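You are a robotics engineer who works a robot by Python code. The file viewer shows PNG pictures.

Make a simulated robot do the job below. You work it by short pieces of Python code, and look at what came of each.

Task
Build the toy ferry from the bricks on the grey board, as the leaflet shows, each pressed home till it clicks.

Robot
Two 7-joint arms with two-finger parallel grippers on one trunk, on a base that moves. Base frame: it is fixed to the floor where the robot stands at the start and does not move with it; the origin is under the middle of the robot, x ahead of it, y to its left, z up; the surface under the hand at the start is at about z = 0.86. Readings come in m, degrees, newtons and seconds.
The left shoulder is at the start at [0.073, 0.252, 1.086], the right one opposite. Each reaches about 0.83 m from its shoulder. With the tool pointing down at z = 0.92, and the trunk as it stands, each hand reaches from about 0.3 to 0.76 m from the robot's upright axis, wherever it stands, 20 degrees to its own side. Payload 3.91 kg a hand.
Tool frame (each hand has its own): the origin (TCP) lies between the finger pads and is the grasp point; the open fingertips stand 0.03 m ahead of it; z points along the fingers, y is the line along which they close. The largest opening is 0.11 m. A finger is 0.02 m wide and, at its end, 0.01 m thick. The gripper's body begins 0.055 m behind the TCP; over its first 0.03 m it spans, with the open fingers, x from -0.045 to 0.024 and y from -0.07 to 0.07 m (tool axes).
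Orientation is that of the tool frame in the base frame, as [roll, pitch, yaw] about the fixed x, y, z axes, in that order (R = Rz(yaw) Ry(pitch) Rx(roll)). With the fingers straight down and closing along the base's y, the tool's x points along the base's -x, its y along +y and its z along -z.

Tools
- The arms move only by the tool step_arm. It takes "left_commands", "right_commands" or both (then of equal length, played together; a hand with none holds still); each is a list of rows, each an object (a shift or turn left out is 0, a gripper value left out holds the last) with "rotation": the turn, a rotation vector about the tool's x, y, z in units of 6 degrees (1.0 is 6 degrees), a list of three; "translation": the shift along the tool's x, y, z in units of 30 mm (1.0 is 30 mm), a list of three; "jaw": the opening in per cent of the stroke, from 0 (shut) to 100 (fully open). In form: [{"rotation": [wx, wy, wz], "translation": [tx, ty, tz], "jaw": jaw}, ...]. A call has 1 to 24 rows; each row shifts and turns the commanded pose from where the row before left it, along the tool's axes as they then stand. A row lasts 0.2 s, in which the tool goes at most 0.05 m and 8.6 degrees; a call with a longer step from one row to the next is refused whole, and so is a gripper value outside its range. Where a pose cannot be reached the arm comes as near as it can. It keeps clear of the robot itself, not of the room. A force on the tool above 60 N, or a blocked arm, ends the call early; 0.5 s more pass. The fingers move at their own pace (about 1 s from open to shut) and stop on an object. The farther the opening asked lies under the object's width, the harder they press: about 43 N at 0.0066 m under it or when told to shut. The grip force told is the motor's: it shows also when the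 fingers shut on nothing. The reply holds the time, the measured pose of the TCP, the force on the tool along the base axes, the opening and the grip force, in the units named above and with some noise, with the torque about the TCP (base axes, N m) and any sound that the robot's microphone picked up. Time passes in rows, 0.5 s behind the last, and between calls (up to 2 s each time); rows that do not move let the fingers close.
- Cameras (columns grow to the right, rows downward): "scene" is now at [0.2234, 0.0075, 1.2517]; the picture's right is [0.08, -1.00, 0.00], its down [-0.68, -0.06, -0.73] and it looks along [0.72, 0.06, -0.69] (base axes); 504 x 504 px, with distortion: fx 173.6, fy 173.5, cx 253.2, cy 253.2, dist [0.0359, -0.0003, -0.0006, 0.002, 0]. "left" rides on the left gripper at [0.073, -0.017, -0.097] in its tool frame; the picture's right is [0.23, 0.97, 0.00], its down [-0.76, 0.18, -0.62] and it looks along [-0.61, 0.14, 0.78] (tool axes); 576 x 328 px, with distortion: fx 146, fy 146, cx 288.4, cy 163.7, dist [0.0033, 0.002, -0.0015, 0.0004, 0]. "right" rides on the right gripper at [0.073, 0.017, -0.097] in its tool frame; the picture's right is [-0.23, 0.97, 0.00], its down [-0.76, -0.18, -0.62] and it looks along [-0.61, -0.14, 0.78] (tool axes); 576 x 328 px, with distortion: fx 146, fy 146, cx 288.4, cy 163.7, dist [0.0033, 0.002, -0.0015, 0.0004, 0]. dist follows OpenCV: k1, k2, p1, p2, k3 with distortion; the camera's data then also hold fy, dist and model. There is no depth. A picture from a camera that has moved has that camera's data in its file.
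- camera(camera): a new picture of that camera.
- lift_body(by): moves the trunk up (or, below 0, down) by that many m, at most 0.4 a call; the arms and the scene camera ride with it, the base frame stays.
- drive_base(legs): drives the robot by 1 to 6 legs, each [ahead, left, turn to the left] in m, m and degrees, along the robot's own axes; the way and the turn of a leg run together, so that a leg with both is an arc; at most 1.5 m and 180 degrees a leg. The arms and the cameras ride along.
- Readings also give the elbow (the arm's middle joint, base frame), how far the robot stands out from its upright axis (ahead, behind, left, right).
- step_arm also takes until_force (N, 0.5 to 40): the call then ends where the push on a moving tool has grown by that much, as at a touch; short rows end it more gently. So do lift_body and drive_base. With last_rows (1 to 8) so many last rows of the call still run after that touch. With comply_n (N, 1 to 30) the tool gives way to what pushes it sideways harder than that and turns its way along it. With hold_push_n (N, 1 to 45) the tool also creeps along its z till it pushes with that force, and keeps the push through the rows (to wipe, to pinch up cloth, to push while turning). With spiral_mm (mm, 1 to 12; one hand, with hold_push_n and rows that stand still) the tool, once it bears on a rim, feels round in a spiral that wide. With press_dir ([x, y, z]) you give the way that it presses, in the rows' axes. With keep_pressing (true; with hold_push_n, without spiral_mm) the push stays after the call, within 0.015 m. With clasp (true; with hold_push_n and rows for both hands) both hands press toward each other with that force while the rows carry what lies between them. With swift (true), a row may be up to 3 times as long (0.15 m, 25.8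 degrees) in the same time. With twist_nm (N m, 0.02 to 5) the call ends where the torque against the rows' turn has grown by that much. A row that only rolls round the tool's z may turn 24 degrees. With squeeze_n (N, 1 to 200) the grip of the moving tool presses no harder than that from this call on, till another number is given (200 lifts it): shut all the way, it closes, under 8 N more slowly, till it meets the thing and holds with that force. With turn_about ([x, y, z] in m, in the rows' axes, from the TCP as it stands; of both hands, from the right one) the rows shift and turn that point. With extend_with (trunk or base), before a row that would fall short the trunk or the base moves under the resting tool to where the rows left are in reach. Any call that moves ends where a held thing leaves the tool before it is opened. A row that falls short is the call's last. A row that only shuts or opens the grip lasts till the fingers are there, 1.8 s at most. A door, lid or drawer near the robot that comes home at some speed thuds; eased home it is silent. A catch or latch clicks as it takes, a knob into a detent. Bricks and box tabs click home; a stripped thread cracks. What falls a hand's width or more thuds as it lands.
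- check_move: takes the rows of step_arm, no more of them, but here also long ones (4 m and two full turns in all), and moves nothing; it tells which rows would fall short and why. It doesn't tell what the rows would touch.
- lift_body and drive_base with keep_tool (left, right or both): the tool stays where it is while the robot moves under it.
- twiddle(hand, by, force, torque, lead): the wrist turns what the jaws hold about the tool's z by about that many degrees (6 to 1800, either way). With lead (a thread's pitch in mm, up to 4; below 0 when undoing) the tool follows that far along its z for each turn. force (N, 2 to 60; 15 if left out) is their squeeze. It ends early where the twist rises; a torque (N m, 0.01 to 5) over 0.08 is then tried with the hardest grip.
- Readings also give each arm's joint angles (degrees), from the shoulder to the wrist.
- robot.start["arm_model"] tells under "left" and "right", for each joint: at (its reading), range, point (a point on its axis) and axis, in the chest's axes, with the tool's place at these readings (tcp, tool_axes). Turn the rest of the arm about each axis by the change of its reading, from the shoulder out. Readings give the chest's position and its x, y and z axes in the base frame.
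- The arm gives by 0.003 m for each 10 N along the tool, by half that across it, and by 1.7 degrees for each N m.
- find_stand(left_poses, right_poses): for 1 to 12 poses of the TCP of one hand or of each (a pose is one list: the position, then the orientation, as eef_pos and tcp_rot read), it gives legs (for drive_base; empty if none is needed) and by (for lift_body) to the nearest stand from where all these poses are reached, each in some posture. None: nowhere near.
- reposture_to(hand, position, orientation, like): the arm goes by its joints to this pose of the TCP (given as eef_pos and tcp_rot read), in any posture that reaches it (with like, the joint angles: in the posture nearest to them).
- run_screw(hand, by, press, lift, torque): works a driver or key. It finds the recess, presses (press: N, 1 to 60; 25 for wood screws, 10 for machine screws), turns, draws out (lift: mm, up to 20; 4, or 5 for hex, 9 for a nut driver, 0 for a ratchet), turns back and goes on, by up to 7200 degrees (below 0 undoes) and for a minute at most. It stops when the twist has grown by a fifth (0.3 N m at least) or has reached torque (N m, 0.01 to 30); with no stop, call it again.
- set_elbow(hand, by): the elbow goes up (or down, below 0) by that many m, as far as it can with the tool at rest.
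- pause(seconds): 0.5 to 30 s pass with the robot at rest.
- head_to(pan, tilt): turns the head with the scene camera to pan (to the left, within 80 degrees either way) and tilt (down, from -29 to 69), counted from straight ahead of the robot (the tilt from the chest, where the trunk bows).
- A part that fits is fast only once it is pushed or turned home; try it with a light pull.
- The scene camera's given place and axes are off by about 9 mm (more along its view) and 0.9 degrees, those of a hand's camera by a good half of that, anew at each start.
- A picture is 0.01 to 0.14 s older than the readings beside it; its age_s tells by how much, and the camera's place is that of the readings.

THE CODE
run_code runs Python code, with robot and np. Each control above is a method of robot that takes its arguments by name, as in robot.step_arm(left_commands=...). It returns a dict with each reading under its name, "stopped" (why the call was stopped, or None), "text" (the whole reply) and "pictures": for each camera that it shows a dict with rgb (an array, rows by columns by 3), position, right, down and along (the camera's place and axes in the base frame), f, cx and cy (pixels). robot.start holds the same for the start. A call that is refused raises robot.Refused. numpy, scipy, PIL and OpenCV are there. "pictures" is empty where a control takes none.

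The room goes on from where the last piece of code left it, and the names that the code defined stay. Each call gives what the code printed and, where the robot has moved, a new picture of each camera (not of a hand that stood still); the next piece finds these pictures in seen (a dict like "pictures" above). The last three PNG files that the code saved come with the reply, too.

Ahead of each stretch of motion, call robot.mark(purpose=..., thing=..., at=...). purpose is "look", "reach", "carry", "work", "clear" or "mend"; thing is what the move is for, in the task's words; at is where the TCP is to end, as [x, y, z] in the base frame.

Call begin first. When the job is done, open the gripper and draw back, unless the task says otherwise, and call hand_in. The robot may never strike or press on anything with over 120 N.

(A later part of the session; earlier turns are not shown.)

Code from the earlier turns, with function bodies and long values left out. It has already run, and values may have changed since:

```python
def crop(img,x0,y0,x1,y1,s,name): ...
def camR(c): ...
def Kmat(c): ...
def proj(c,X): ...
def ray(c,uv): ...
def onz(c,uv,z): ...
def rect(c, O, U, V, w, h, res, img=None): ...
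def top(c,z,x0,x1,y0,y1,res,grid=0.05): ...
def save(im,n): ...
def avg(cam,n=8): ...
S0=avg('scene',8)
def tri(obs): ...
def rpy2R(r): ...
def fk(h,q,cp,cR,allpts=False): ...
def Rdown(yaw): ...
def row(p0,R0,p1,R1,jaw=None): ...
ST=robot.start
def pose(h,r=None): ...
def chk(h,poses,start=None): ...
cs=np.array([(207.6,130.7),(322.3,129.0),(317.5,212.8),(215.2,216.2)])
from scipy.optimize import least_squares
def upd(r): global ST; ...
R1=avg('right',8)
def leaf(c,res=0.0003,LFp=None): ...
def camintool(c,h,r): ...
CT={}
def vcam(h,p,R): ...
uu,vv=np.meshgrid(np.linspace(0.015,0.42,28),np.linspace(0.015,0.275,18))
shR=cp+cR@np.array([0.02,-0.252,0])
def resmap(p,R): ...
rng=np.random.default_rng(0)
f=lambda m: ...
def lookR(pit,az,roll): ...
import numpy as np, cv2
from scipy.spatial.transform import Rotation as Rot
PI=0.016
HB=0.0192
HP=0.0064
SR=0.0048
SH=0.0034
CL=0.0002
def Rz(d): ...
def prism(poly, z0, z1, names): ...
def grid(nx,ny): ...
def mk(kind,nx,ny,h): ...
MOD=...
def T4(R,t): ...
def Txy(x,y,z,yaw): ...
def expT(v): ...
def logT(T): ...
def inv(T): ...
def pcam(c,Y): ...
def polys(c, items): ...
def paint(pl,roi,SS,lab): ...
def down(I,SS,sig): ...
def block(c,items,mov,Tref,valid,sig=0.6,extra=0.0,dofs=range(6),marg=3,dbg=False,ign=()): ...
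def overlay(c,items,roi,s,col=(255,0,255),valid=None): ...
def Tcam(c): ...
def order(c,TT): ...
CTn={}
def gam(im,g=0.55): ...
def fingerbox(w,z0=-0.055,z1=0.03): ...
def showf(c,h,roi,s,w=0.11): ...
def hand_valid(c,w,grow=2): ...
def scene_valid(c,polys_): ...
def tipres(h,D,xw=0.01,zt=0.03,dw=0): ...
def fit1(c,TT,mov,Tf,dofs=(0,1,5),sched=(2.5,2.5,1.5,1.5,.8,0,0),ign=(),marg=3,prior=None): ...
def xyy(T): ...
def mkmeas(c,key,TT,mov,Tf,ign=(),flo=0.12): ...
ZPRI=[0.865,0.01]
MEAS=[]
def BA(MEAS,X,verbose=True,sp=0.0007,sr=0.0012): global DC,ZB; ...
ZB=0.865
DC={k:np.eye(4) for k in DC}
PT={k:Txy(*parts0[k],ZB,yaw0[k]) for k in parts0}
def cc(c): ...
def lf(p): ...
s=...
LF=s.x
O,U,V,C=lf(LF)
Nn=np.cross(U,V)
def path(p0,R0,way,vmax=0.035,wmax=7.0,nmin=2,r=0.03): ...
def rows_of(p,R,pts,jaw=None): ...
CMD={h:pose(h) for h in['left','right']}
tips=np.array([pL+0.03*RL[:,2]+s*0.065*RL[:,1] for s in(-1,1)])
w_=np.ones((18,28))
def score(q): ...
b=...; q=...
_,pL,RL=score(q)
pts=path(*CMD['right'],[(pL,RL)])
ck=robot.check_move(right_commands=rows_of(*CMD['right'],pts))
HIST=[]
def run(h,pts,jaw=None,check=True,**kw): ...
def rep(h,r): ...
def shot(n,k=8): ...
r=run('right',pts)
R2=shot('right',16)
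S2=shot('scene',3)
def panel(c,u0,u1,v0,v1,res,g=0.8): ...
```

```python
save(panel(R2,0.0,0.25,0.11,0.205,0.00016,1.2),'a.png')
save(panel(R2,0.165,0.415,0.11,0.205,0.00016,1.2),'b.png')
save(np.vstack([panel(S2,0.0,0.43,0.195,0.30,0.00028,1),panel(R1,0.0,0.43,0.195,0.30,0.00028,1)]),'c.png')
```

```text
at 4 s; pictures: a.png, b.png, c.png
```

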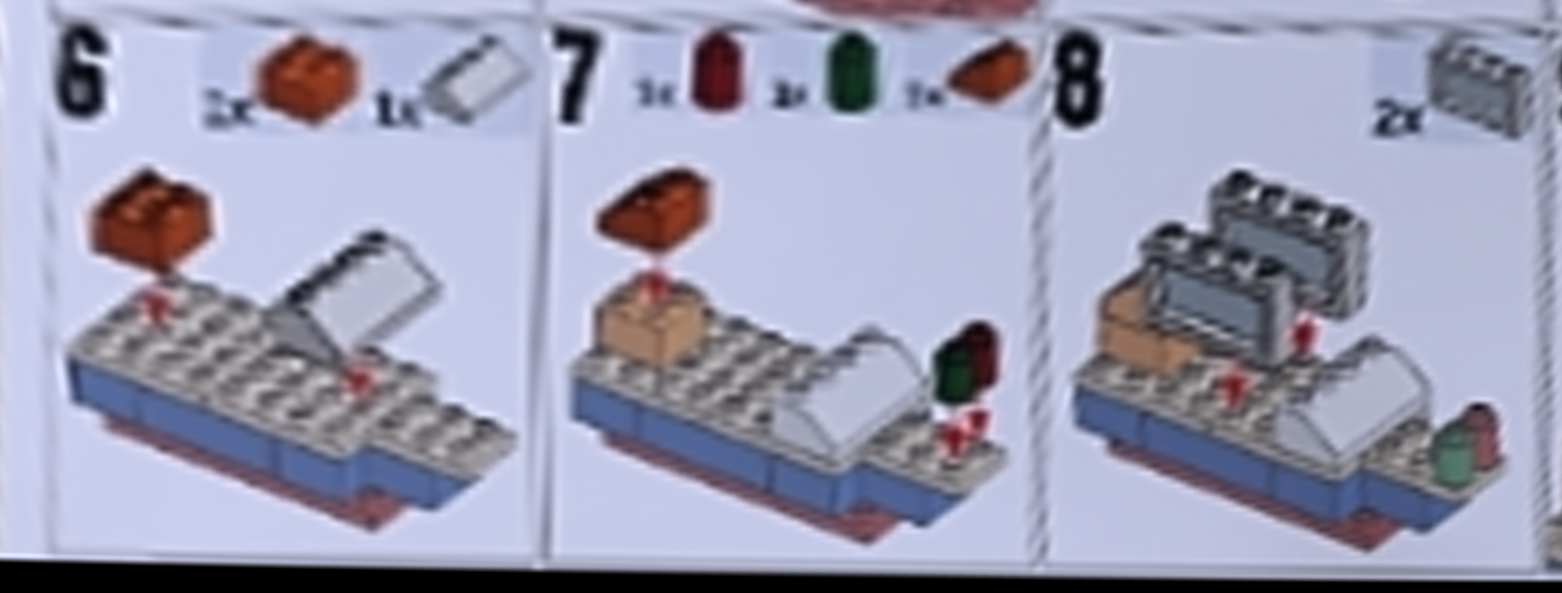

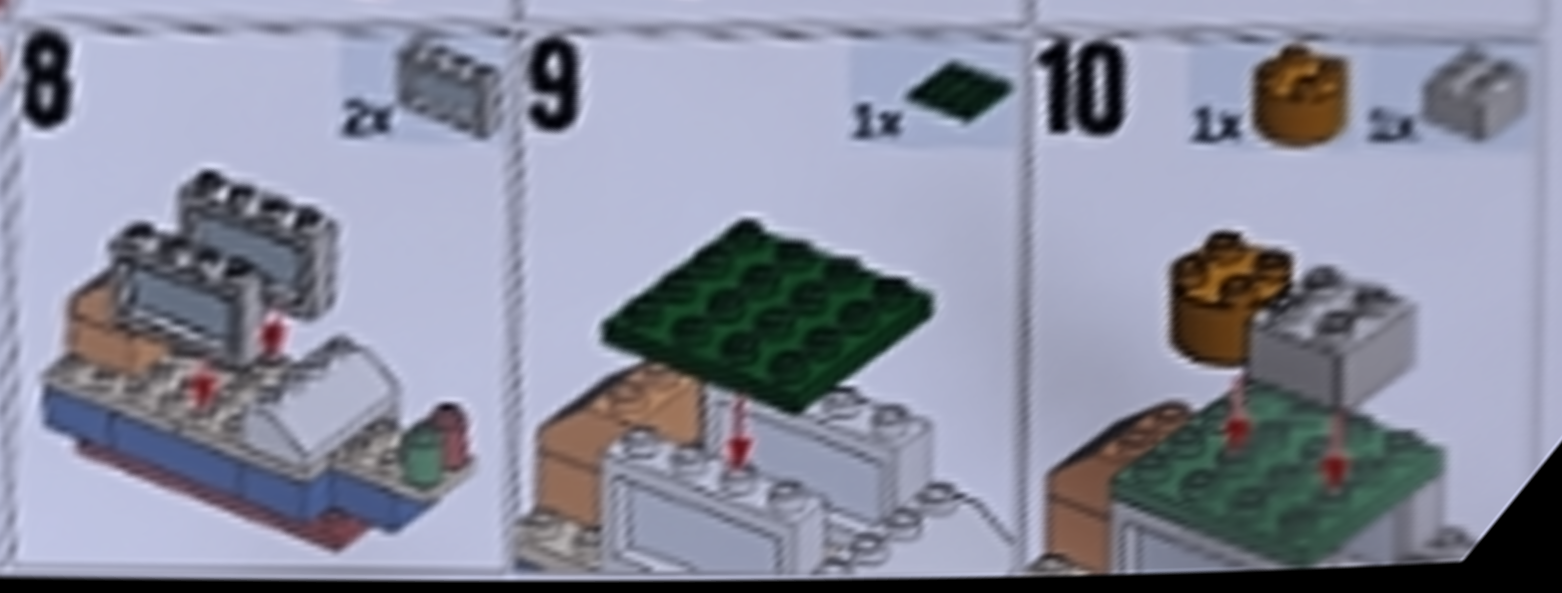

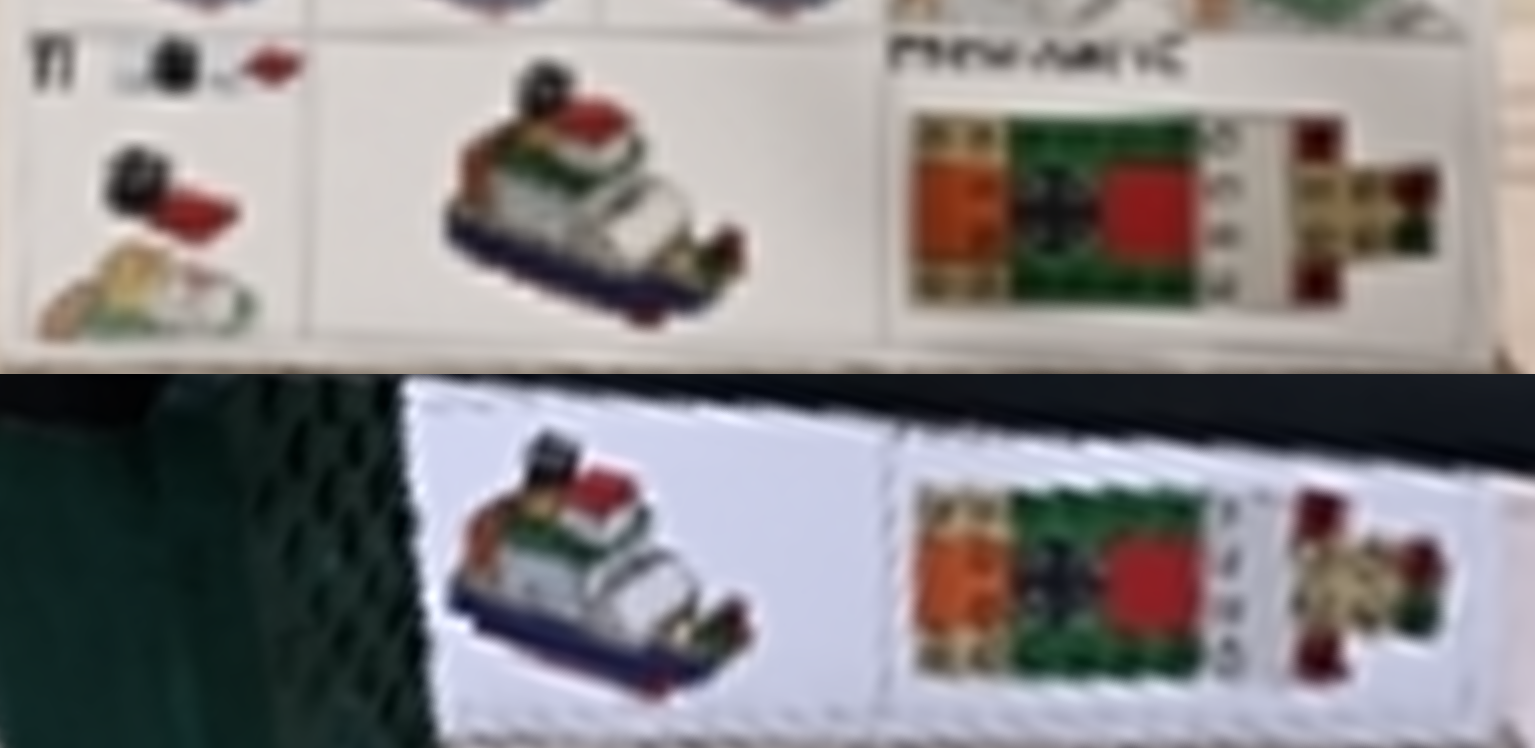

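```python
def path(p0,R0,way,vmax=0.04,wmax=8.0,nmin=2,n=None):
    Ps=[np.asarray(p0,float)]+[np.asarray(w[0],float) for w in way]; Rs=[R0]+[w[1] for w in way]
    rv=[Rot.from_matrix(Rs[i].T@Rs[i+1]).as_rotvec() for i,w in enumerate(way)]
    vm=[w[2] if len(w)>2 else vmax for w in way]
    L=np.array([max(np.linalg.norm(Ps[i+1]-Ps[i])/vm[i],np.degrees(np.linalg.norm(rv[i]))/wmax,1e-3) for i in range(len(way))]); cum=np.r_[0,np.cumsum(L)]
    def at(s):
        i=int(np.clip(np.searchsorted(cum,s,'right')-1,0,len(L)-1)); f=(s-cum[i])/L[i]
        return Ps[i]+f*(Ps[i+1]-Ps[i]),Rs[i]@Rot.from_rotvec(rv[i]*f).as_matrix()
    n=n or max(nmin,int(np.ceil(cum[-1]+1.0))); v=np.ones(n); v[0]=0.55; v[-1]=0.45
    s=np.cumsum(v)/v.sum()*cum[-1]; out=[]
    for j,q in enumerate(s):
        p,R=at(q); hw=min(0.7,q,cum[-1]-q)
        if hw>1e-6 and len(way)>1: p=np.mean([at(q+d*hw)[0] for d in(-1,-.5,0,.5,1)],0)
        out.append((p,R))
    out[-1]=(Ps[-1],Rs[-1])
    return out
def okc(ck): return 'every row is in reach' in ck['text']
def run2(wl,wr,jl=None,jr=None,dry=False,**kw):
    n=max(len(path(*CMD['left'],wl)),len(path(*CMD['right'],wr)))
    pl=path(*CMD['left'],wl,n=n); pr=path(*CMD['right'],wr,n=n)
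    a=rows_of(*CMD['left'],pl,jl(n) if callable(jl) else jl); b=rows_of(*CMD['right'],pr,jr(n) if callable(jr) else jr)
    ck=robot.check_move(left_commands=a,right_commands=b)
    if dry: print(n,ck['text']); return
    if not okc(ck): raise RuntimeError(ck['text'])
    r=upd(robot.step_arm(left_commands=a,right_commands=b,**kw)); CMD['left']=pl[-1]; CMD['right']=pr[-1]; HIST.append(('both',r['text'])); rep('left',r); rep('right',r); return r
def J(w): return float(np.clip(w/0.11*100,0,100))
def yawof(T): return np.degrees(np.arctan2(T[1,0],T[0,0]))
TIPZ=0.0298
CMD['left']=(np.array([0.4322,0.1825,1.1219]),Rdown(180))
CMD['right']=(CMD['right'][0],Rot.from_euler('z',0.3,degrees=True).as_matrix()@CMD['right'][1])
hv=np.r_[PT['red'][:2,3],ZB+TIPZ+0.035]
SBR=(np.array([0.68,-0.20,1.0]),Rdown(124))
robot.mark(purpose='reach',thing='red 4x8 plate',at=hv.tolist())
r=run2([(hv,Rdown(yawof(PT['red'])))],[SBR],J(0.082),J(0.082))
print(r['left_joint angles'],r['right_joint angles'])
```

```text
left t 7.5 p [481.  243.5 927.8] err [ 0.1  0.6 -1.4] [ 0.   -0.2   0.11] F [0.5, -0.4, 0.6] M [0.01, -0.01, -0.01] w 0.0822 g 0.1 | stopped: None ["left joints allow a turn about the tool's z of: [160.0, -180.0]", "right joints allow a turn about the tool's z of: [250.0, -90.0]"]
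right t 7.5 p [ 679.9 -201.3 1001.1] err [-0.1 -1.3  1.1] [-0.03  0.22 -0.2 ] F [-0.2, -0.4, 0.8] M [0.01, -0.04, -0.01] w 0.0819 g 0.1 | stopped: None ["left joints allow a turn about the tool's z of: [160.0, -180.0]", "right joints allow a turn about the tool's z of: [250.0, -90.0]"]
[118.6, 54.6, -81.3, 133.0, 93.8, -95.9, -10.8] [130.4, 37.3, -87.3, 83.3, -83.0, 99.5, -77.1]
at 7 s; pictures: scene, right, left
```

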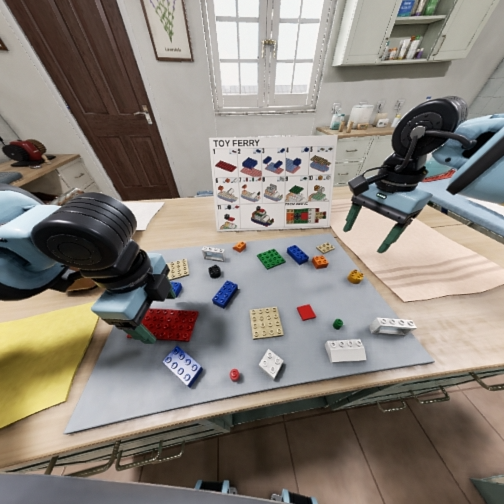

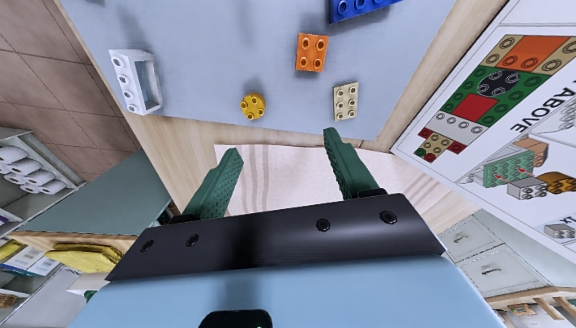

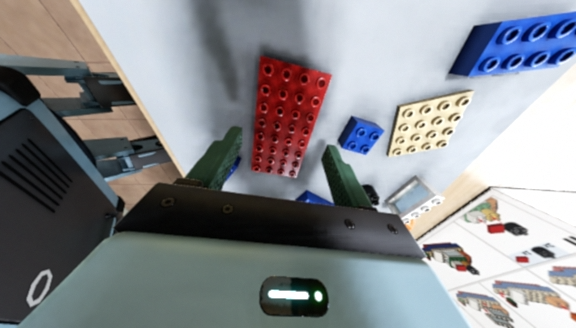

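```python
L3=shot('left',10); R3=shot('right',10); S3=shot('scene',3)
def camerr(c):
    h=c['name']; T=T4(camR(c),c['position'])@inv(CTn[h])
    for nm in('cmd','meas'): print(h,'cam-derived TCP minus',nm,np.round((T[:3,3]-c[nm][:3,3])*1e3,1),np.round(Rot.from_matrix(T[:3,:3]@c[nm][:3,:3].T).as_rotvec(degrees=True),2))
camerr(L3); camerr(R3)
S3['valid']=scene_valid(S3,[[(0,180),(120,190),(172,255),(170,295),(160,345),(135,348),(90,315),(0,300)]])
def addview(c,ks,sched=(2,1.5,.8,0,0),TT=None):
    TT=TT or PT; c['fit']={}
    for k in ks:
        D,b=fit1(c,TT,[k],TT[k],sched=sched)
        if D is None or b['frac']<0.6: continue
        T=D@TT[k]; c['fit'][k]=T; m=mkmeas(c,k,{**TT,k:T},[k],T)
        print(c['name'],k,np.round(xyy(T)-xyy(TT[k]),1),'rms %.1f'%b['rms'])
        if m: MEAS.append(m)
addview(L3,['red','b22','tB','bC']); addview(R3,['o22','t23','yr','wB']); addview(S3,['bB','tA','gp','bD','t23','w22','rt','ws','os','wA','wB','bA','gr','rr','kr'],sched=(3,2.5,2,1.5,.8,0,0))
BA(MEAS,PT)
save(overlay(L3,order(L3,PT),(170,0,576,230),4,valid=L3['valid']),'a.png')
save(overlay(R3,order(R3,PT),(90,0,420,160),4,valid=R3['valid']),'b.png')
save(panel(R3,0.22,0.43,0.19,0.30,0.00018,1),'c.png')
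```

```text
left cam-derived TCP minus cmd [ 0.6 -0.7 -0.3] [-0.08 -0.12  0.18]
left cam-derived TCP minus meas [ 0.6 -1.3  1.1] [-0.08  0.08  0.07]
right cam-derived TCP minus cmd [-0.9  0.3  1.2] [ 0.19  0.13 -0.24]
right cam-derived TCP minus meas [-0.8  1.6  0.1] [ 0.22 -0.1  -0.04]
left red [-2.1 -0.3  0.  -0.6] rms 22.8
left b22 [-0.9 -1.9  0.   0.5] rms 13.8
left tB [-0.3 -2.   0.  -0.1] rms 25.6
left bC [ 0.2 -0.6  0.   0.1] rms 27.7
right o22 [-5.6  0.2  0.  -1.6] rms 24.7
right t23 [-5.4  1.4  0.   0.7] rms 23.5
right yr [-6.6  1.1  0.   1.1] rms 20.1
right wB [0.6 3.1 0.  5.4] rms 26.9
scene bB [-0.2 -0.6  0.  -0.3] rms 20.5
scene tA [ 0.1 -0.1  0.  -0. ] rms 13.3
scene gp [-0.1 -0.1  0.  -0.1] rms 8.6
scene bD [-0.2  0.1  0.  -0. ] rms 14.2
scene t23 [ 0.  -0.1  0.   0.3] rms 9.7
scene w22 [-0.4 -0.3  0.   0.4] rms 21.0
scene rt [-0.4 -0.   0.  -0.2] rms 7.5
scene ws [-2.1  3.3 -0.   0.2] rms 11.8
scene os [-15.3  -3.3   0.    6.9] rms 19.9
scene wA [-9.9 -6.1  0.  -0.1] rms 16.6
scene wB [-2.6  5.7  0.   3.1] rms 25.7
scene bA [-7.8  2.   0.  15.8] rms 39.4
scene gr [-0.6 -0.6  0.  35.2] rms 10.5
scene rr [-0.7 -1.3  0.  17.9] rms 22.4
scene kr [-0.7  0.   0.  -3.9] rms 14.6
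scene [-1.   4.9  8.7 -6.1  2.9  1.3] sd [1.  1.2 0.9 2.1 2.1 1.7]
left [ 5.  -0.6  2.5  3.5 -8.7 13.1] sd [0.4 0.6 0.7 2.1 1.9 1.5]
right [ 7.9 -4.8  8.1 -3.1  1.5 -0.4] sd [0.4 0.6 0.7 1.9 1.8 1.5]
ZB,tip [0.8666 0.009  0.0295] [0.0009 0.0002 0.0007] it 7 median res 1.7 tips [ 0.2  0.3  0.1  0.3 -0.3 -0.3 -0.3 -0.2 -0.3  0.2  0.2  0.4 -0.5 -0.2  0.  -0.8]
scene [ 0.3  0.1  0.3 -0.2 -0.2 -0.5]; right [ 0.6  0.   0.4 -0.2 -0.3  0.1]; right [-0.3 -0.5 -0.4  0.4  0.6 -0.8]; left [ 0.8 -0.6 -0.4  0.6 -0.3  1.7]; left [-0.2  0.1 -0.8 -0.1  0.   0.7]; left [ 0.2  0.2  0.5 -0.3  0.2 -1.6]; right [ 1.   0.6  0.4 -0.5  0.4  0.3]; scene [-0.3 -0.   0.   0.1  0.4  0.6];
at 7 s; pictures: a.png, b.png, c.png
```

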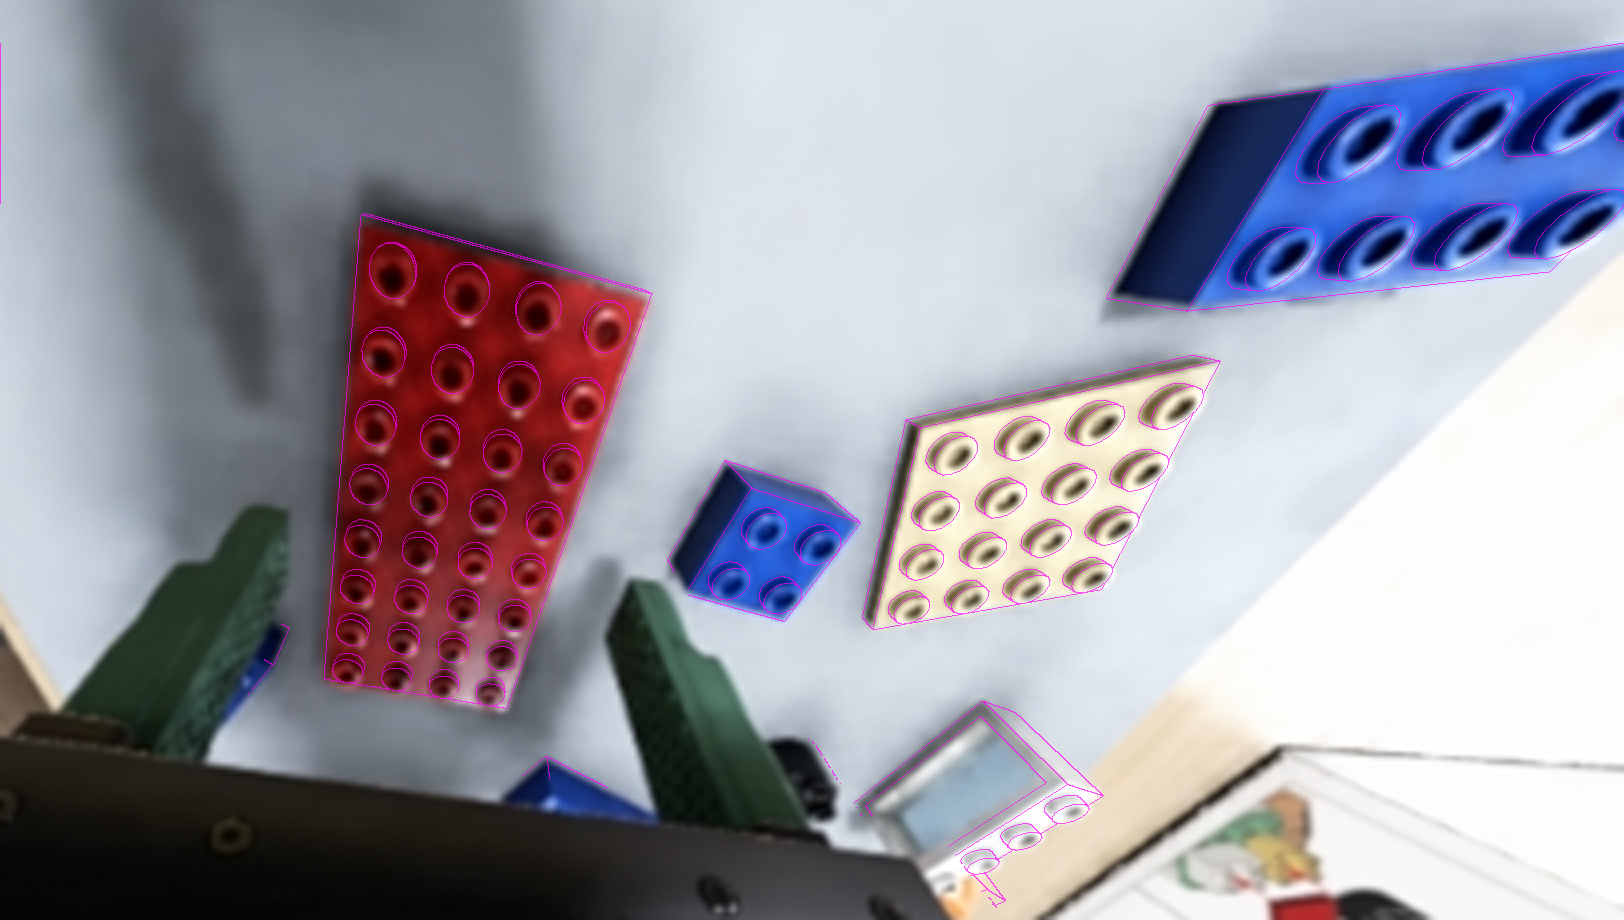

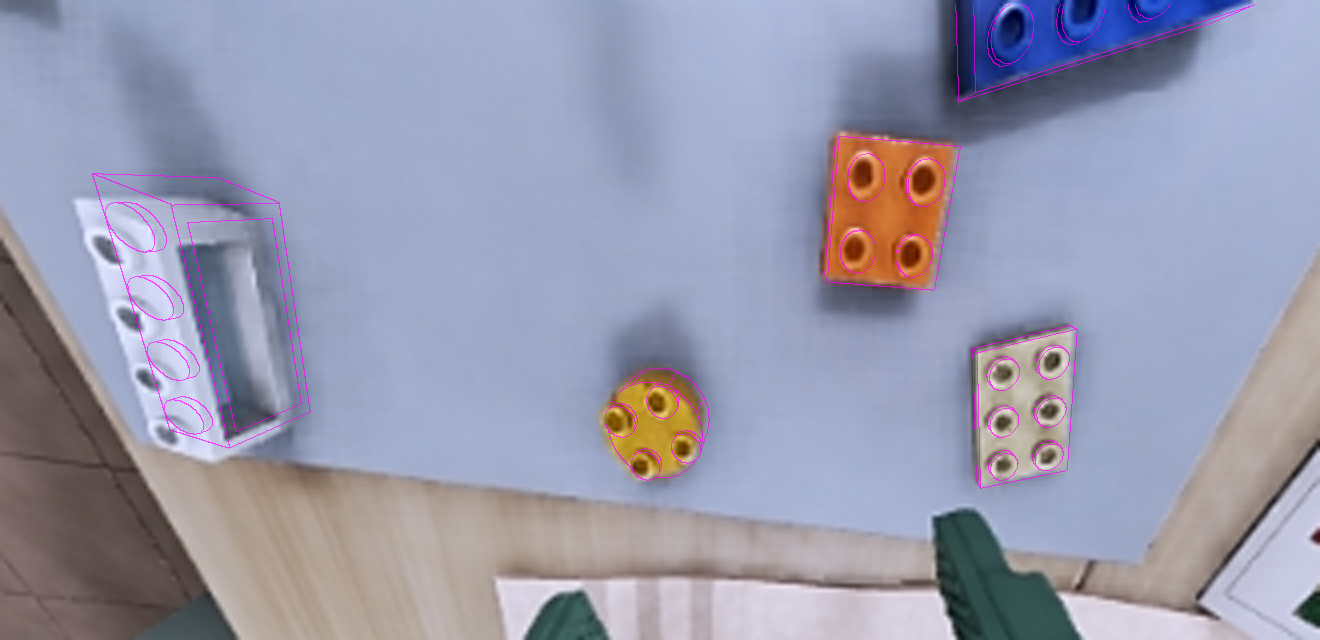

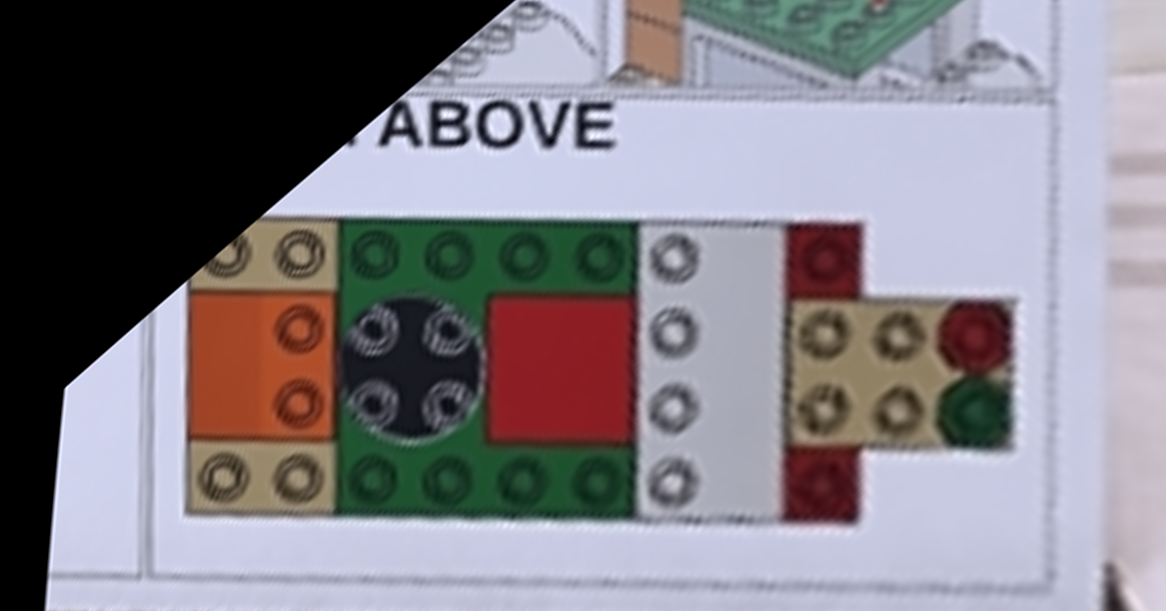

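```python
src2=r'''
SI=0.003
def mk(kind,nx,ny,h):
    a=nx*PI/2-CL; b=ny*PI/2-CL; st=grid(nx,ny)
    if kind in('box','tile','win'):
        F=prism([(-a,-b),(a,-b),(a,b),(-a,b)],0,h,['s0','s1','s2','s3'])
        if kind=='tile': st=[]
    elif kind=='round':
        t=np.arange(24)*np.pi/12; F=prism(np.c_[a*np.cos(t),a*np.sin(t)],0,h,['r%d'%(i//3) for i in range(24)])
    elif kind=='slope':
        l=LIP; F=[]
        prof=[(-a,0),(a,0),(a,l),(0,h),(-a,h)]
        for s in(-1,1): F.append((np.array([[x,s*b,z] for x,z in prof]),np.array([0,s,0.]),'e%d'%s))
        for i,nm in[(1,'lip'),(2,'slope'),(3,'top'),(4,'back')]:
            (x0,z0),(x1,z1)=prof[i],prof[(i+1)%5]; nn=np.array([z1-z0,0,x0-x1]); nn/=np.linalg.norm(nn)
            F.append((np.array([[x0,-b,z0],[x1,-b,z1],[x1,b,z1],[x0,b,z0]]),nn,nm))
        st=[s for s in st if s[0]<0]
    t=np.arange(16)*np.pi/8; ring=np.c_[np.cos(t),np.sin(t),0*t]
    S=np.array([[ring*SR+[x,y,h],ring*SR+[x,y,h+SH],ring*SI+[x,y,h],ring*SI+[x,y,h+SH]] for x,y in st]).reshape(-1,4,16,3)
    V=np.concatenate([f[0] for f in F]); idx=np.cumsum([0]+[len(f[0]) for f in F])
    return dict(F=F,S=S,V=V,idx=idx,h=h,a=a,b=b,kind=kind,N=np.array([f[1] for f in F]),P0=np.array([f[0][0] for f in F]))
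LIP=0.0034; WIN=[0.005,0.005,0.008,0.001]  # jamb, sill, head, half glass
def build():
    MOD.update(red=mk('box',8,4,HP),b22=mk('box',2,2,HB),t23=mk('box',3,2,HP),o22=mk('box',2,2,HB),w22=mk('box',2,2,HB),ws=mk('slope',2,4,HB),os=mk('slope',2,2,HB),rt=mk('tile',2,2,HP))
    for k in['bA','bB','bC','bD']: MOD[k]=mk('box',4,2,HB)
    for k in['tA','tB','gp']: MOD[k]=mk('box',4,4,HP)
    for k in['rr','gr']: MOD[k]=mk('round',1,1,HB)
    for k in['yr','kr']: MOD[k]=mk('round',2,2,HB)
    for k in['wA','wB']: MOD[k]=mk('win',4,1,2*HB)
def isect(A,B):
    o=A.mean(0); ar,P=cv2.intersectConvexConvex(cv2.convexHull(((A-o)*10).astype(np.float32)),cv2.convexHull(((B-o)*10).astype(np.float32)))
    return None if P is None or ar<=0 else P.reshape(-1,2)/10+o
def polys(c,items):
    out=[]
    for k,T in items:
        m=MOD[k]; R=T[:3,:3]; t=T[:3,3]; e=-R.T@t; pj=lambda X:pcam(c,np.asarray(X)@R.T+t)
        P=pj(m['V']); vis=((e-m['P0'])*m['N']).sum(1)>0
        for i in np.nonzero(vis)[0]: out.append(((k,m['F'][i][2]),P[m['idx'][i]:m['idx'][i+1]],0))
        if m['kind']=='win' and abs(e[1])>m['b']:
            s=np.sign(e[1]); a=m['a']-WIN[0]; q=lambda y:np.array([[-a,y,WIN[1]],[a,y,WIN[1]],[a,y,m['h']-WIN[2]],[-a,y,m['h']-WIN[2]]])
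            A=pj(q(s*m['b'])); G=pj(q(s*WIN[3])); Bk=pj(q(-s*m['b'])); out.append(((k,'jamb'),A,0))
            for nm,Q in(('sill',np.array([A[0],A[1],G[1],G[0]])),('glass',G),('thru',Bk)):
                I=isect(A,Q)
                if I is not None: out.append(((k,nm),I,0))
        if len(m['S']):
            Q=pj(m['S'])
            for i in np.argsort(-np.linalg.norm(m['S'][:,0].mean(1)-e,axis=1)):
                out.append(((k,'ss'),Q[i,:2].reshape(-1,2),1)); out.append(((k,'st'),Q[i,1],0)); out.append(((k,'sh'),Q[i,3],0))
                I=isect(Q[i,3],Q[i,2])
                if I is not None: out.append(((k,'sb'),I,0))
    return out
'''
open('bricks2.py','w').write(src2); exec(src2); build()
tests=[(L3,'tB'),(L3,'bC'),(R3,'t23'),(R3,'o22')]
def trial(**kw):
    g=globals(); old={k:g[k] for k in kw}; g.update(kw); build(); out=[]
    for c,k in tests:
        D,b=fit1(c,PT,[k],PT[k],dofs=(0,1,2,5),sched=(.5,0,0,0)); out+=[b['rms'],(D@PT[k])[2,3]*1e3-ZB*1e3]
    g.update(old); build(); print(kw,np.round(out,2))
for sh in(0.0034,0.004,0.0046,0.0052): trial(SH=sh)
SH=0.0045
for si in(0.0026,0.0033): trial(SI=si)
for hp in(0.0048,0.0064,0.008,0.0096): trial(HP=hp)
for hb in(0.017,0.021): trial(HB=hb)
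trial(SR=0.0045); trial(SR=0.0051)
```

```text
{'SH': 0.0034} [12.68  0.6  20.12 -0.43 14.5   1.78 18.35 -0.57]
{'SH': 0.004} [12.75  0.03 18.23 -1.2  14.17  0.57 18.3  -0.93]
{'SH': 0.0046} [13.9  -0.92 17.91 -2.15 14.14  0.48 18.18 -0.93]
{'SH': 0.0052} [15.85 -1.87 18.94 -3.25 14.35 -0.06 18.12 -1.38]
{'SI': 0.0026} [12.87 -0.54 17.45 -1.78 13.97  1.4  18.66 -0.41]
{'SI': 0.0033} [15.16 -0.7  19.38 -2.14 15.39  0.99 18.58 -2.  ]
{'HP': 0.0048} [13.91  1.62 17.86 -1.88 14.16  2.04 18.21 -0.84]
{'HP': 0.0064} [13.67 -0.73 17.86 -1.88 14.14  0.57 18.21 -0.84]
{'HP': 0.008} [14.61 -2.77 17.86 -1.88 14.48 -0.56 18.21 -0.84]
{'HP': 0.0096} [16.34 -4.47 17.86 -1.88 14.91 -1.81 18.21 -0.84]
{'HB': 0.017} [13.65 -0.74 32.3  -3.01 14.14  0.57 18.14  0.85]
{'HB': 0.021} [13.68 -0.73 20.74 -4.5  14.14  0.57 18.26 -2.75]
{'SR': 0.0045} [12.77 -0.7  17.33 -1.87 13.69 -0.31 18.12 -1.31]
{'SR': 0.0051} [15.47 -0.49 19.32 -1.99 14.89  0.73 18.81 -1.16]
at 7 s; pictures: none, as the robot has not moved
```

```python
SH=0.004; SI=0.0027; SR=0.0046; build()
def fuse(c):
    """average the camera's given place with the one from the TCP reading"""
    h=c['name']; A=T4(camR(c),c['position']); c['raw']=A; B=c['meas']@CTn[h]; T=A@expT(0.5*logT(inv(A)@B))
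    c['position']=T[:3,3]; c['right'],c['down'],c['along']=T[:3,:3].T; c['sc']=0.75
fuse(L3); fuse(R3)
MEAS=[m for m in MEAS if m['c'] is not L3 and m['c'] is not R3 and not(m['c'] is S3 and m['key'] in('bA','wB','rr'))]
PT['wB']=Txy(0.499,-0.221,ZB,91.5); PT['yr']=Txy(PT['yr'][0,3],PT['yr'][1,3],ZB,yawof(PT['yr']))
addview(L3,['red','b22','tB','bC','wA'],sched=(1,.5,0,0)); addview(R3,['o22','t23','yr','wB'],sched=(2,1.5,1,.5,0,0))
BA(MEAS,PT)
def tool(c): return Tcam(c)@inv(CTn[c['name']]@DC[c['name']])
def incmd(c,T): return c['cmd']@inv(tool(c))@T      # a pose seen in c, in the commanded frame
D,b=fit1(L3,PT,['red'],PT['red'],dofs=(0,1,2,5),sched=(.5,0,0,0)); Tr=incmd(L3,D@PT['red']); print(xyy(Tr),xyy(incmd(L3,PT['red'])),b['rms'])
```

```text
left red [-0.3 -0.1  0.  -0.3] rms 21.3
left b22 [-0.4  0.8  0.   0.1] rms 10.9
left tB [-0.2  0.6  0.  -0.2] rms 11.7
left bC [-0.2  0.7  0.  -0.3] rms 18.4
left wA [-0.4  1.6  0.   3.6] rms 12.9
right o22 [-1.1 -0.9  0.  -0.8] rms 18.5
right t23 [-0.8 -0.7  0.   0.4] rms 13.6
right yr [-1.  -1.3  0.   0. ] rms 14.2
right wB [ 0.7 -5.4  0.   2.7] rms 26.3
scene [-0.7  5.   8.3 -5.6  2.8  2. ] sd [1.  1.1 0.9 2.  2.  1.5]
left [ 5.2 -0.5  2.3  3.4 -9.4 14.6] sd [0.4 0.6 0.7 1.8 1.7 1.4]
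right [ 7.8 -4.9  7.9 -3.2  1.8  0.5] sd [0.4 0.6 0.7 1.8 1.7 1.4]
ZB,tip [0.8669 0.009  0.0295] [0.0009 0.0002 0.0007] it 3 median res 1.5 tips [ 0.1  0.3  0.1  0.4 -0.4 -0.4 -0.4 -0.4 -0.3  0.3  0.2  0.5 -0.4 -0.   0.1 -0.6]
scene [ 0.2  0.1  0.4 -0.2  0.1 -0.5]; right [ 0.3  0.   0.2 -0.3 -0.6 -0.1]; right [-0.6 -0.5 -0.6  0.3  0.4 -1. ]; left [ 0.9 -0.6 -0.4  0.6 -0.1  1.3]; left [-0.2  0.2 -1.1 -0.1  0.2  0. ]; scene [-0.1  0.  -0.   0.2 -0.   0.5]; left [ 0.2  0.3  0.4 -0.2 -0.  -0.1]; right [ 0.8 -0.2  0.3  0.1  0.4  0.4]; 
[478.5624 242.4852 866.3623  89.9172] [478.7776 242.5614 867.7271  90.2148] 20.915462381243607
at 7 s; pictures: none, as the robot has not moved
```

```python
def line(p0,R,zs): return [(np.array([p0[0],p0[1],z]),R) for z in zs]
Rg=Rdown(90.0); pg=np.array([0.4787,0.2425,0])
pts=path(*CMD['left'],[(pg+[0,0,0.9005],Rg)],vmax=0.012)+line(pg,Rg,np.arange(0.8995,0.8925,-0.001))
robot.mark(purpose='reach',thing='red 4x8 plate',at=[0.4787,0.2425,0.8975])
r=run('left',pts,J(0.080),until_force=2.5); print(r['text'])
```

```text
left t 9.7 p [478.4 242.  900.2] err [-0.3 -0.5  7.7] [ 0.  -0.2  0.2] F [0.7, 0.6, 0.9] M [0.02, -0.01, -0.02] w 0.0801 g 0.1 | stopped: stopped in row 7 (left hand): the force on the tool changed by as much as was asked; the commanded pose now lies on the row's line, as far along as the tool got ["left joints allow a turn about the tool's z of: [160.0, -180.0]", "stopped in row 7 (left hand): the force on the tool changed by as much as was asked; the commanded pose now lies on the row's line, as far along as the tool got"]
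clock: 9.7
left_eef_pos: [0.4784, 0.242, 0.9002]
left_tcp_rot: [179.8, 0.0, 90.2]
left_ft_force: [0.7, 0.6, 0.9]
left_moment: [0.02, -0.01, -0.02]
left_grip_width: 0.0801
left_grasp_force: 0.1
left_joint angles: [115.1, 54.9, -83.2, 133.8, 89.1, -93.8, -11.3]
left_elbow: [0.3875, 0.536, 1.0685]
right_eef_pos: [0.6801, -0.201, 1.0011]
right_tcp_rot: [-179.9, -0.2, 124.0]
right_ft_force: [0.1, 0.3, -0.1]
right_moment: [0.01, -0.01, -0.01]
right_grip_width: 0.0819
right_grasp_force: 0.0
right_joint angles: [130.4, 37.3, -87.4, 83.2, -83.0, 99.5, -77.2]
right_elbow: [0.4533, -0.3996, 1.135]
left joints allow a turn about the tool's z of: [160.0, -180.0]
trunk travel left (down, up): [-0.352, 0.163]
robot x, y, heading: [0.0984, 0.0281, -0.2]
stands out: [0.64, 0.306, 0.574, 0.499]
chest position: [0.1555, 0.0293, 1.0984]
chest axes: [[0.8604, 0.0, -0.5096], [0.0, 1.0, 0.0], [0.5096, 0.0, 0.8604]]
head pan, tilt: [4.7, 43.4]
stopped in row 7 (left hand): the force on the tool changed by as much as was asked; the commanded pose now lies on the row's line, as far along as the tool got
at 10 s; pictures: scene, left
```

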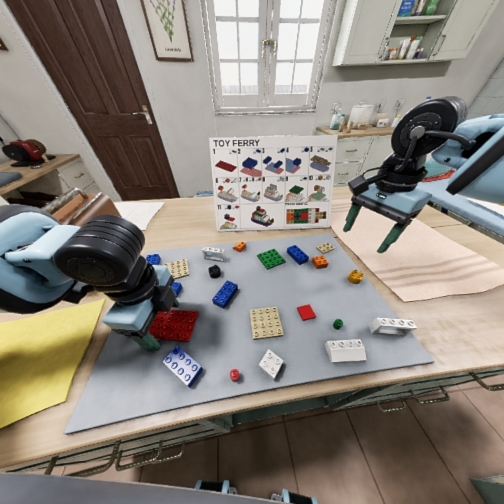

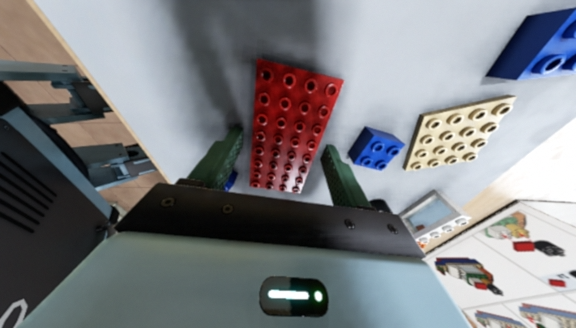

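```python
def shot(n,k=8):
    c=avg(n,k); c['name']=n; c.pop('all')
    if n!='scene':
        c['w']=ST[n+'_grip_width']; c['valid']=hand_valid(c,c['w']); c['cmd']=T4(CMD[n][1],CMD[n][0]); c['meas']=T4(pose(n)[1],pose(n)[0]); fuse(c)
    else: c['valid']=np.ones((504,504),np.uint8)
    return c
def sync(h,c=None):
    """after a stop, take the commanded pose from the readings (along z only)"""
    z=pose(h)[0][2] if c is None else tool(c)[2,3]
    CMD[h]=(np.r_[CMD[h][0][:2],z],CMD[h][1])
    if c is not None: c['cmd']=T4(CMD[h][1],CMD[h][0])
L4=shot('left',10); print((L4['raw']@inv(CTn['left']))[:3,3],tool(L4)[:3,3])
for k in['red','b22','tB']:
    for dofs in[(0,1,2,5),range(6)]:
        D,b=fit1(L4,PT,[k],PT[k],dofs=dofs,sched=(1.5,1,.5,0,0,0)); Tt=inv(tool(L4))@D@PT[k]; print(k,np.round(Tt[:3,3]*1e3,2),np.round(Rot.from_matrix(Tt[:3,:3]).as_euler('xyz',degrees=True),2),np.round(xyy(D@PT[k]),1),b['rms'])
save(overlay(L4,order(L4,PT),(170,30,540,220),4,valid=L4['valid']),'a.png')
```

```text
[0.4801 0.2414 0.9007] [0.4793 0.2417 0.9005]
red [-0.14  0.45 33.9 ] [-179.81    0.02    0.12] [479.8 241.6 866.6  90. ] 27.833292455240393
red [-0.26  0.36 34.06] [-178.94   -0.13    0.19] [479.7 241.4 866.4  89.9] 27.7651747887541
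b22 [15.7  84.3  34.55] [-179.99   -0.19   94.24] [563.6 257.6 866.2  -4.1] 10.65446010057851
b22 [15.69 84.43 34.67] [-179.87   -0.11   94.22] [563.8 257.5 866.1  -4.1] 10.602818517927195
tB [ 37.94 152.43  33.74] [-179.9    -0.16   64.29] [631.7 279.9 867.2  25.8] 13.536804238681816
tB [ 37.98 152.41  33.74] [-179.76   -0.11   64.23] [631.7 280.  867.2  25.9] 13.549110756805192
at 10 s; pictures: a.png
```

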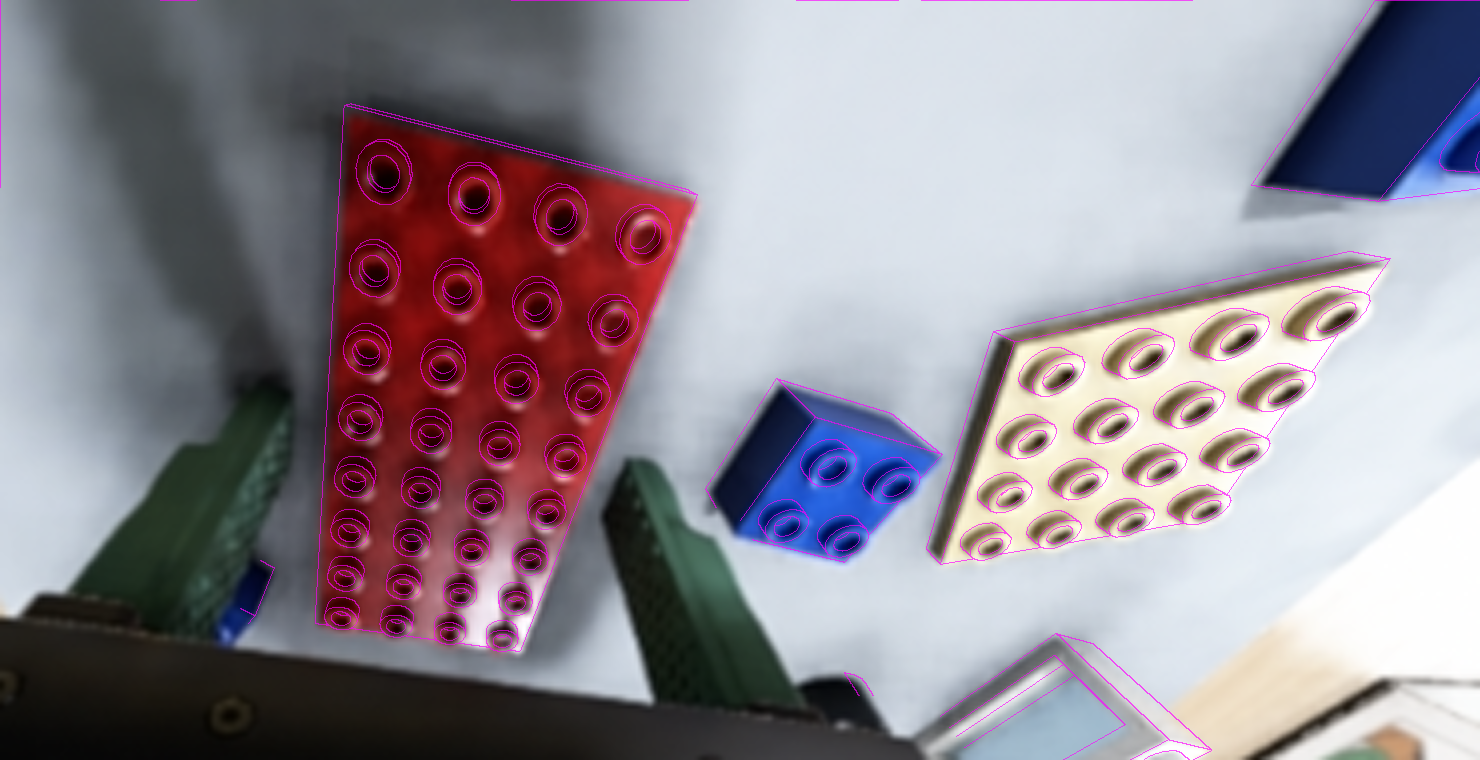

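```python
addview(L4,['red','b22','tB'],sched=(1,.5,0,0))
import inspect
def BA(MEAS,X,verbose=True,sp=0.0007,sr=0.0012,scp=0.02,tipsd=0.003,touch=(),apply=True):
    global ZB,DC,TIPZ,SCALE
    cams=['scene','left','right']; vs=[]
    for m in MEAS:
        if not any(m['c'] is v for v in vs): vs.append(m['c'])
    ks=sorted({m['key'] for m in MEAS}); vi=np.array([[m['c'] is v for v in vs].index(True) for m in MEAS]); ki=np.array([ks.index(m['key']) for m in MEAS])
    oV=23; oK=oV+6*len(vs); N=oK+3*len(ks); x=np.zeros(N)
    for i,n in enumerate(cams): x[6*i:6*i+6]=logT(DC[n])
    x[18:23]=[ZB,0.009,0.03,0,0]; dz=np.array([X[k][2,3]-ZB for k in ks])
    for i,k in enumerate(ks): q=xyy(X[k]); x[oK+3*i:oK+3*i+3]=[q[0]/1e3,q[1]/1e3,np.radians(q[3])]
    T0=np.array([T4(camR(v),v['position']) for v in vs]); cn=np.array([cams.index(v['name']) for v in vs])
    Ws=np.array([m['W'] for m in MEAS]); Tm=np.array([inv(m['T']) for m in MEAS]); rnd=np.array([m['key'][:2] in('rr','gr','yr','kr') for m in MEAS])
    vsc=np.array([v.get('sc',1) for v in vs])[:,None]; tv=[[t is v for v in vs].index(True) for t in touch]
    def ex(v):
        T=np.tile(np.eye(4),(len(v),1,1)); T[:,:3,:3]=Rot.from_rotvec(v[:,3:]).as_matrix(); T[:,:3,3]=v[:,:3]; return T
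    def res(x):
        Ds=ex(x[:18].reshape(3,6)); Tv=T0@ex(x[oV:oK].reshape(-1,6)); Ti=np.linalg.inv(Tv@Ds[cn]); q=x[oK:].reshape(-1,3)
        Tk=ex(np.c_[q[:,:2],x[18]+dz,0*dz,0*dz,q[:,2]]); A=Ti[vi]@Tk[ki]; A[:,:3,3]/=1+x[21]
        E=Tm@A; e=np.c_[E[:,:3,3],Rot.from_matrix(E[:,:3,:3]).as_rotvec()]; e[rnd,3:]=0
        r=np.einsum('nij,nj->ni',Ws,e)
        pr=[x[0:3]/.006,x[3:6]/.01,x[6:9]/.004,x[9:12]/.006,x[12:15]/.004,x[15:18]/.006,[(x[18]-ZPRI[0])/ZPRI[1],(x[19]-.009)/.001,(x[20]-.03)/tipsd,x[21]/scp,x[22]/0.001]]
        pr+=[[((Tv[j]@inv(CTn[vs[j]['name']]))[2,3]-x[20]-x[18])/0.0003 for j in tv]]
        pr+=[(x[oV:oK].reshape(-1,6)/np.array([[sp]*3+[sr]*3])/vsc).ravel(),tipres('left',Ds[1],x[19],x[20],x[22])/.5,tipres('right',Ds[2],x[19],x[20],x[22])/.5]
        return np.concatenate([r.ravel()]+pr)
    n6=6*len(MEAS)
    for it in range(25):
        r=res(x); nr=np.linalg.norm(r[:n6].reshape(-1,6),axis=1); w=np.ones(len(r)); w[:n6]=np.repeat(1/np.sqrt(1+(nr/max(3.5,np.median(nr)))**2),6)
        J=np.stack([(res(x+np.eye(N)[i]*1e-6)-r)/1e-6 for i in range(N)],1)*w[:,None]; H=J.T@J+np.eye(N)*10
        dx=-np.linalg.solve(H,J.T@(r*w)); x+=dx
        if np.abs(dx[:23]).max()<3e-5: break
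    sd=np.sqrt(np.diag(np.linalg.inv(H))); r=res(x)
    if apply:
        for i,n in enumerate(cams): DC[n]=expT(x[6*i:6*i+6])
        ZB=x[18]; TIPZ=x[20]
        for i,k in enumerate(ks): X[k]=Txy(x[oK+3*i],x[oK+3*i+1],ZB+dz[i],np.degrees(x[oK+3*i+2]))
    for j,v in enumerate(vs): v['dv']=x[oV+6*j:oV+6*j+6]
    for m,n_ in zip(MEAS,nr): m['res']=n_
    if verbose:
        for i,n in enumerate(cams): print(n,np.round(x[6*i:6*i+6]*1e3,1),'sd',np.round(sd[6*i:6*i+6]*1e3,1))
        print('ZB,xw,tip,scale,dw',x[18:23],sd[18:23],'cost %.1f'%((r*w)**2).sum(),'median res %.1f'%np.median(nr),'tips',np.round(r[-16:]*.5,1))
BA(MEAS,PT,apply=False); BA(MEAS,PT,touch=[L4],apply=False)
save(np.vstack([showf(L4,'left',(180,110,390,200),7,0.0801),showf(R3,'right',(180,110,390,200),7,0.0819)]),'a.png')
```

```text
left red [ 0.5 -0.8  0.  -0.3] rms 27.8
left b22 [ 1.  -0.8  0.   0. ] rms 10.9
left tB [ 1.4 -0.8  0.  -0.2] rms 13.7
scene [-0.9  2.8  5.6 -4.3  2.4  2.3] sd [1.  1.7 1.5 2.  2.  1.5]
left [ 5.   1.2 -1.1  1.8 -8.8 14.5] sd [0.4 1.3 1.7 1.8 1.8 1.4]
right [ 7.9 -3.3  4.4 -4.5  2.   0.9] sd [0.4 1.3 1.7 2.  1.7 1.3]
ZB,xw,tip,scale,dw [ 0.8712  0.009   0.0269 -0.0052  0.0007] [0.002  0.0002 0.002  0.0024 0.0004] cost 286.2 median res 1.3 tips [ 0.   0.2 -0.   0.2 -0.2 -0.5 -0.1 -0.4 -0.2  0.3  0.3  0.5 -0.6  0.  -0.  -0.6]
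scene [-1.1  2.7  4.8 -3.6  1.5  2.5] sd [1.  1.7 1.5 2.  2.  1.5]
left [ 4.9  0.9 -2.3  0.9 -7.4 14.5] sd [0.4 1.2 1.6 1.8 1.7 1.4]
right [ 7.9 -3.8  3.5 -5.5  2.8  1.3] sd [0.4 1.2 1.6 1.9 1.7 1.3]
ZB,xw,tip,scale,dw [ 0.872   0.0092  0.0278 -0.0053  0.0014] [0.0019 0.0002 0.0019 0.0024 0.0003] cost 290.1 median res 1.4 tips [ 0.1  0.1  0.   0.1 -0.2 -0.6 -0.2 -0.6 -0.2  0.2  0.3  0.4 -0.6  0.  -0.  -0.6]
at 10 s; pictures: a.png
```

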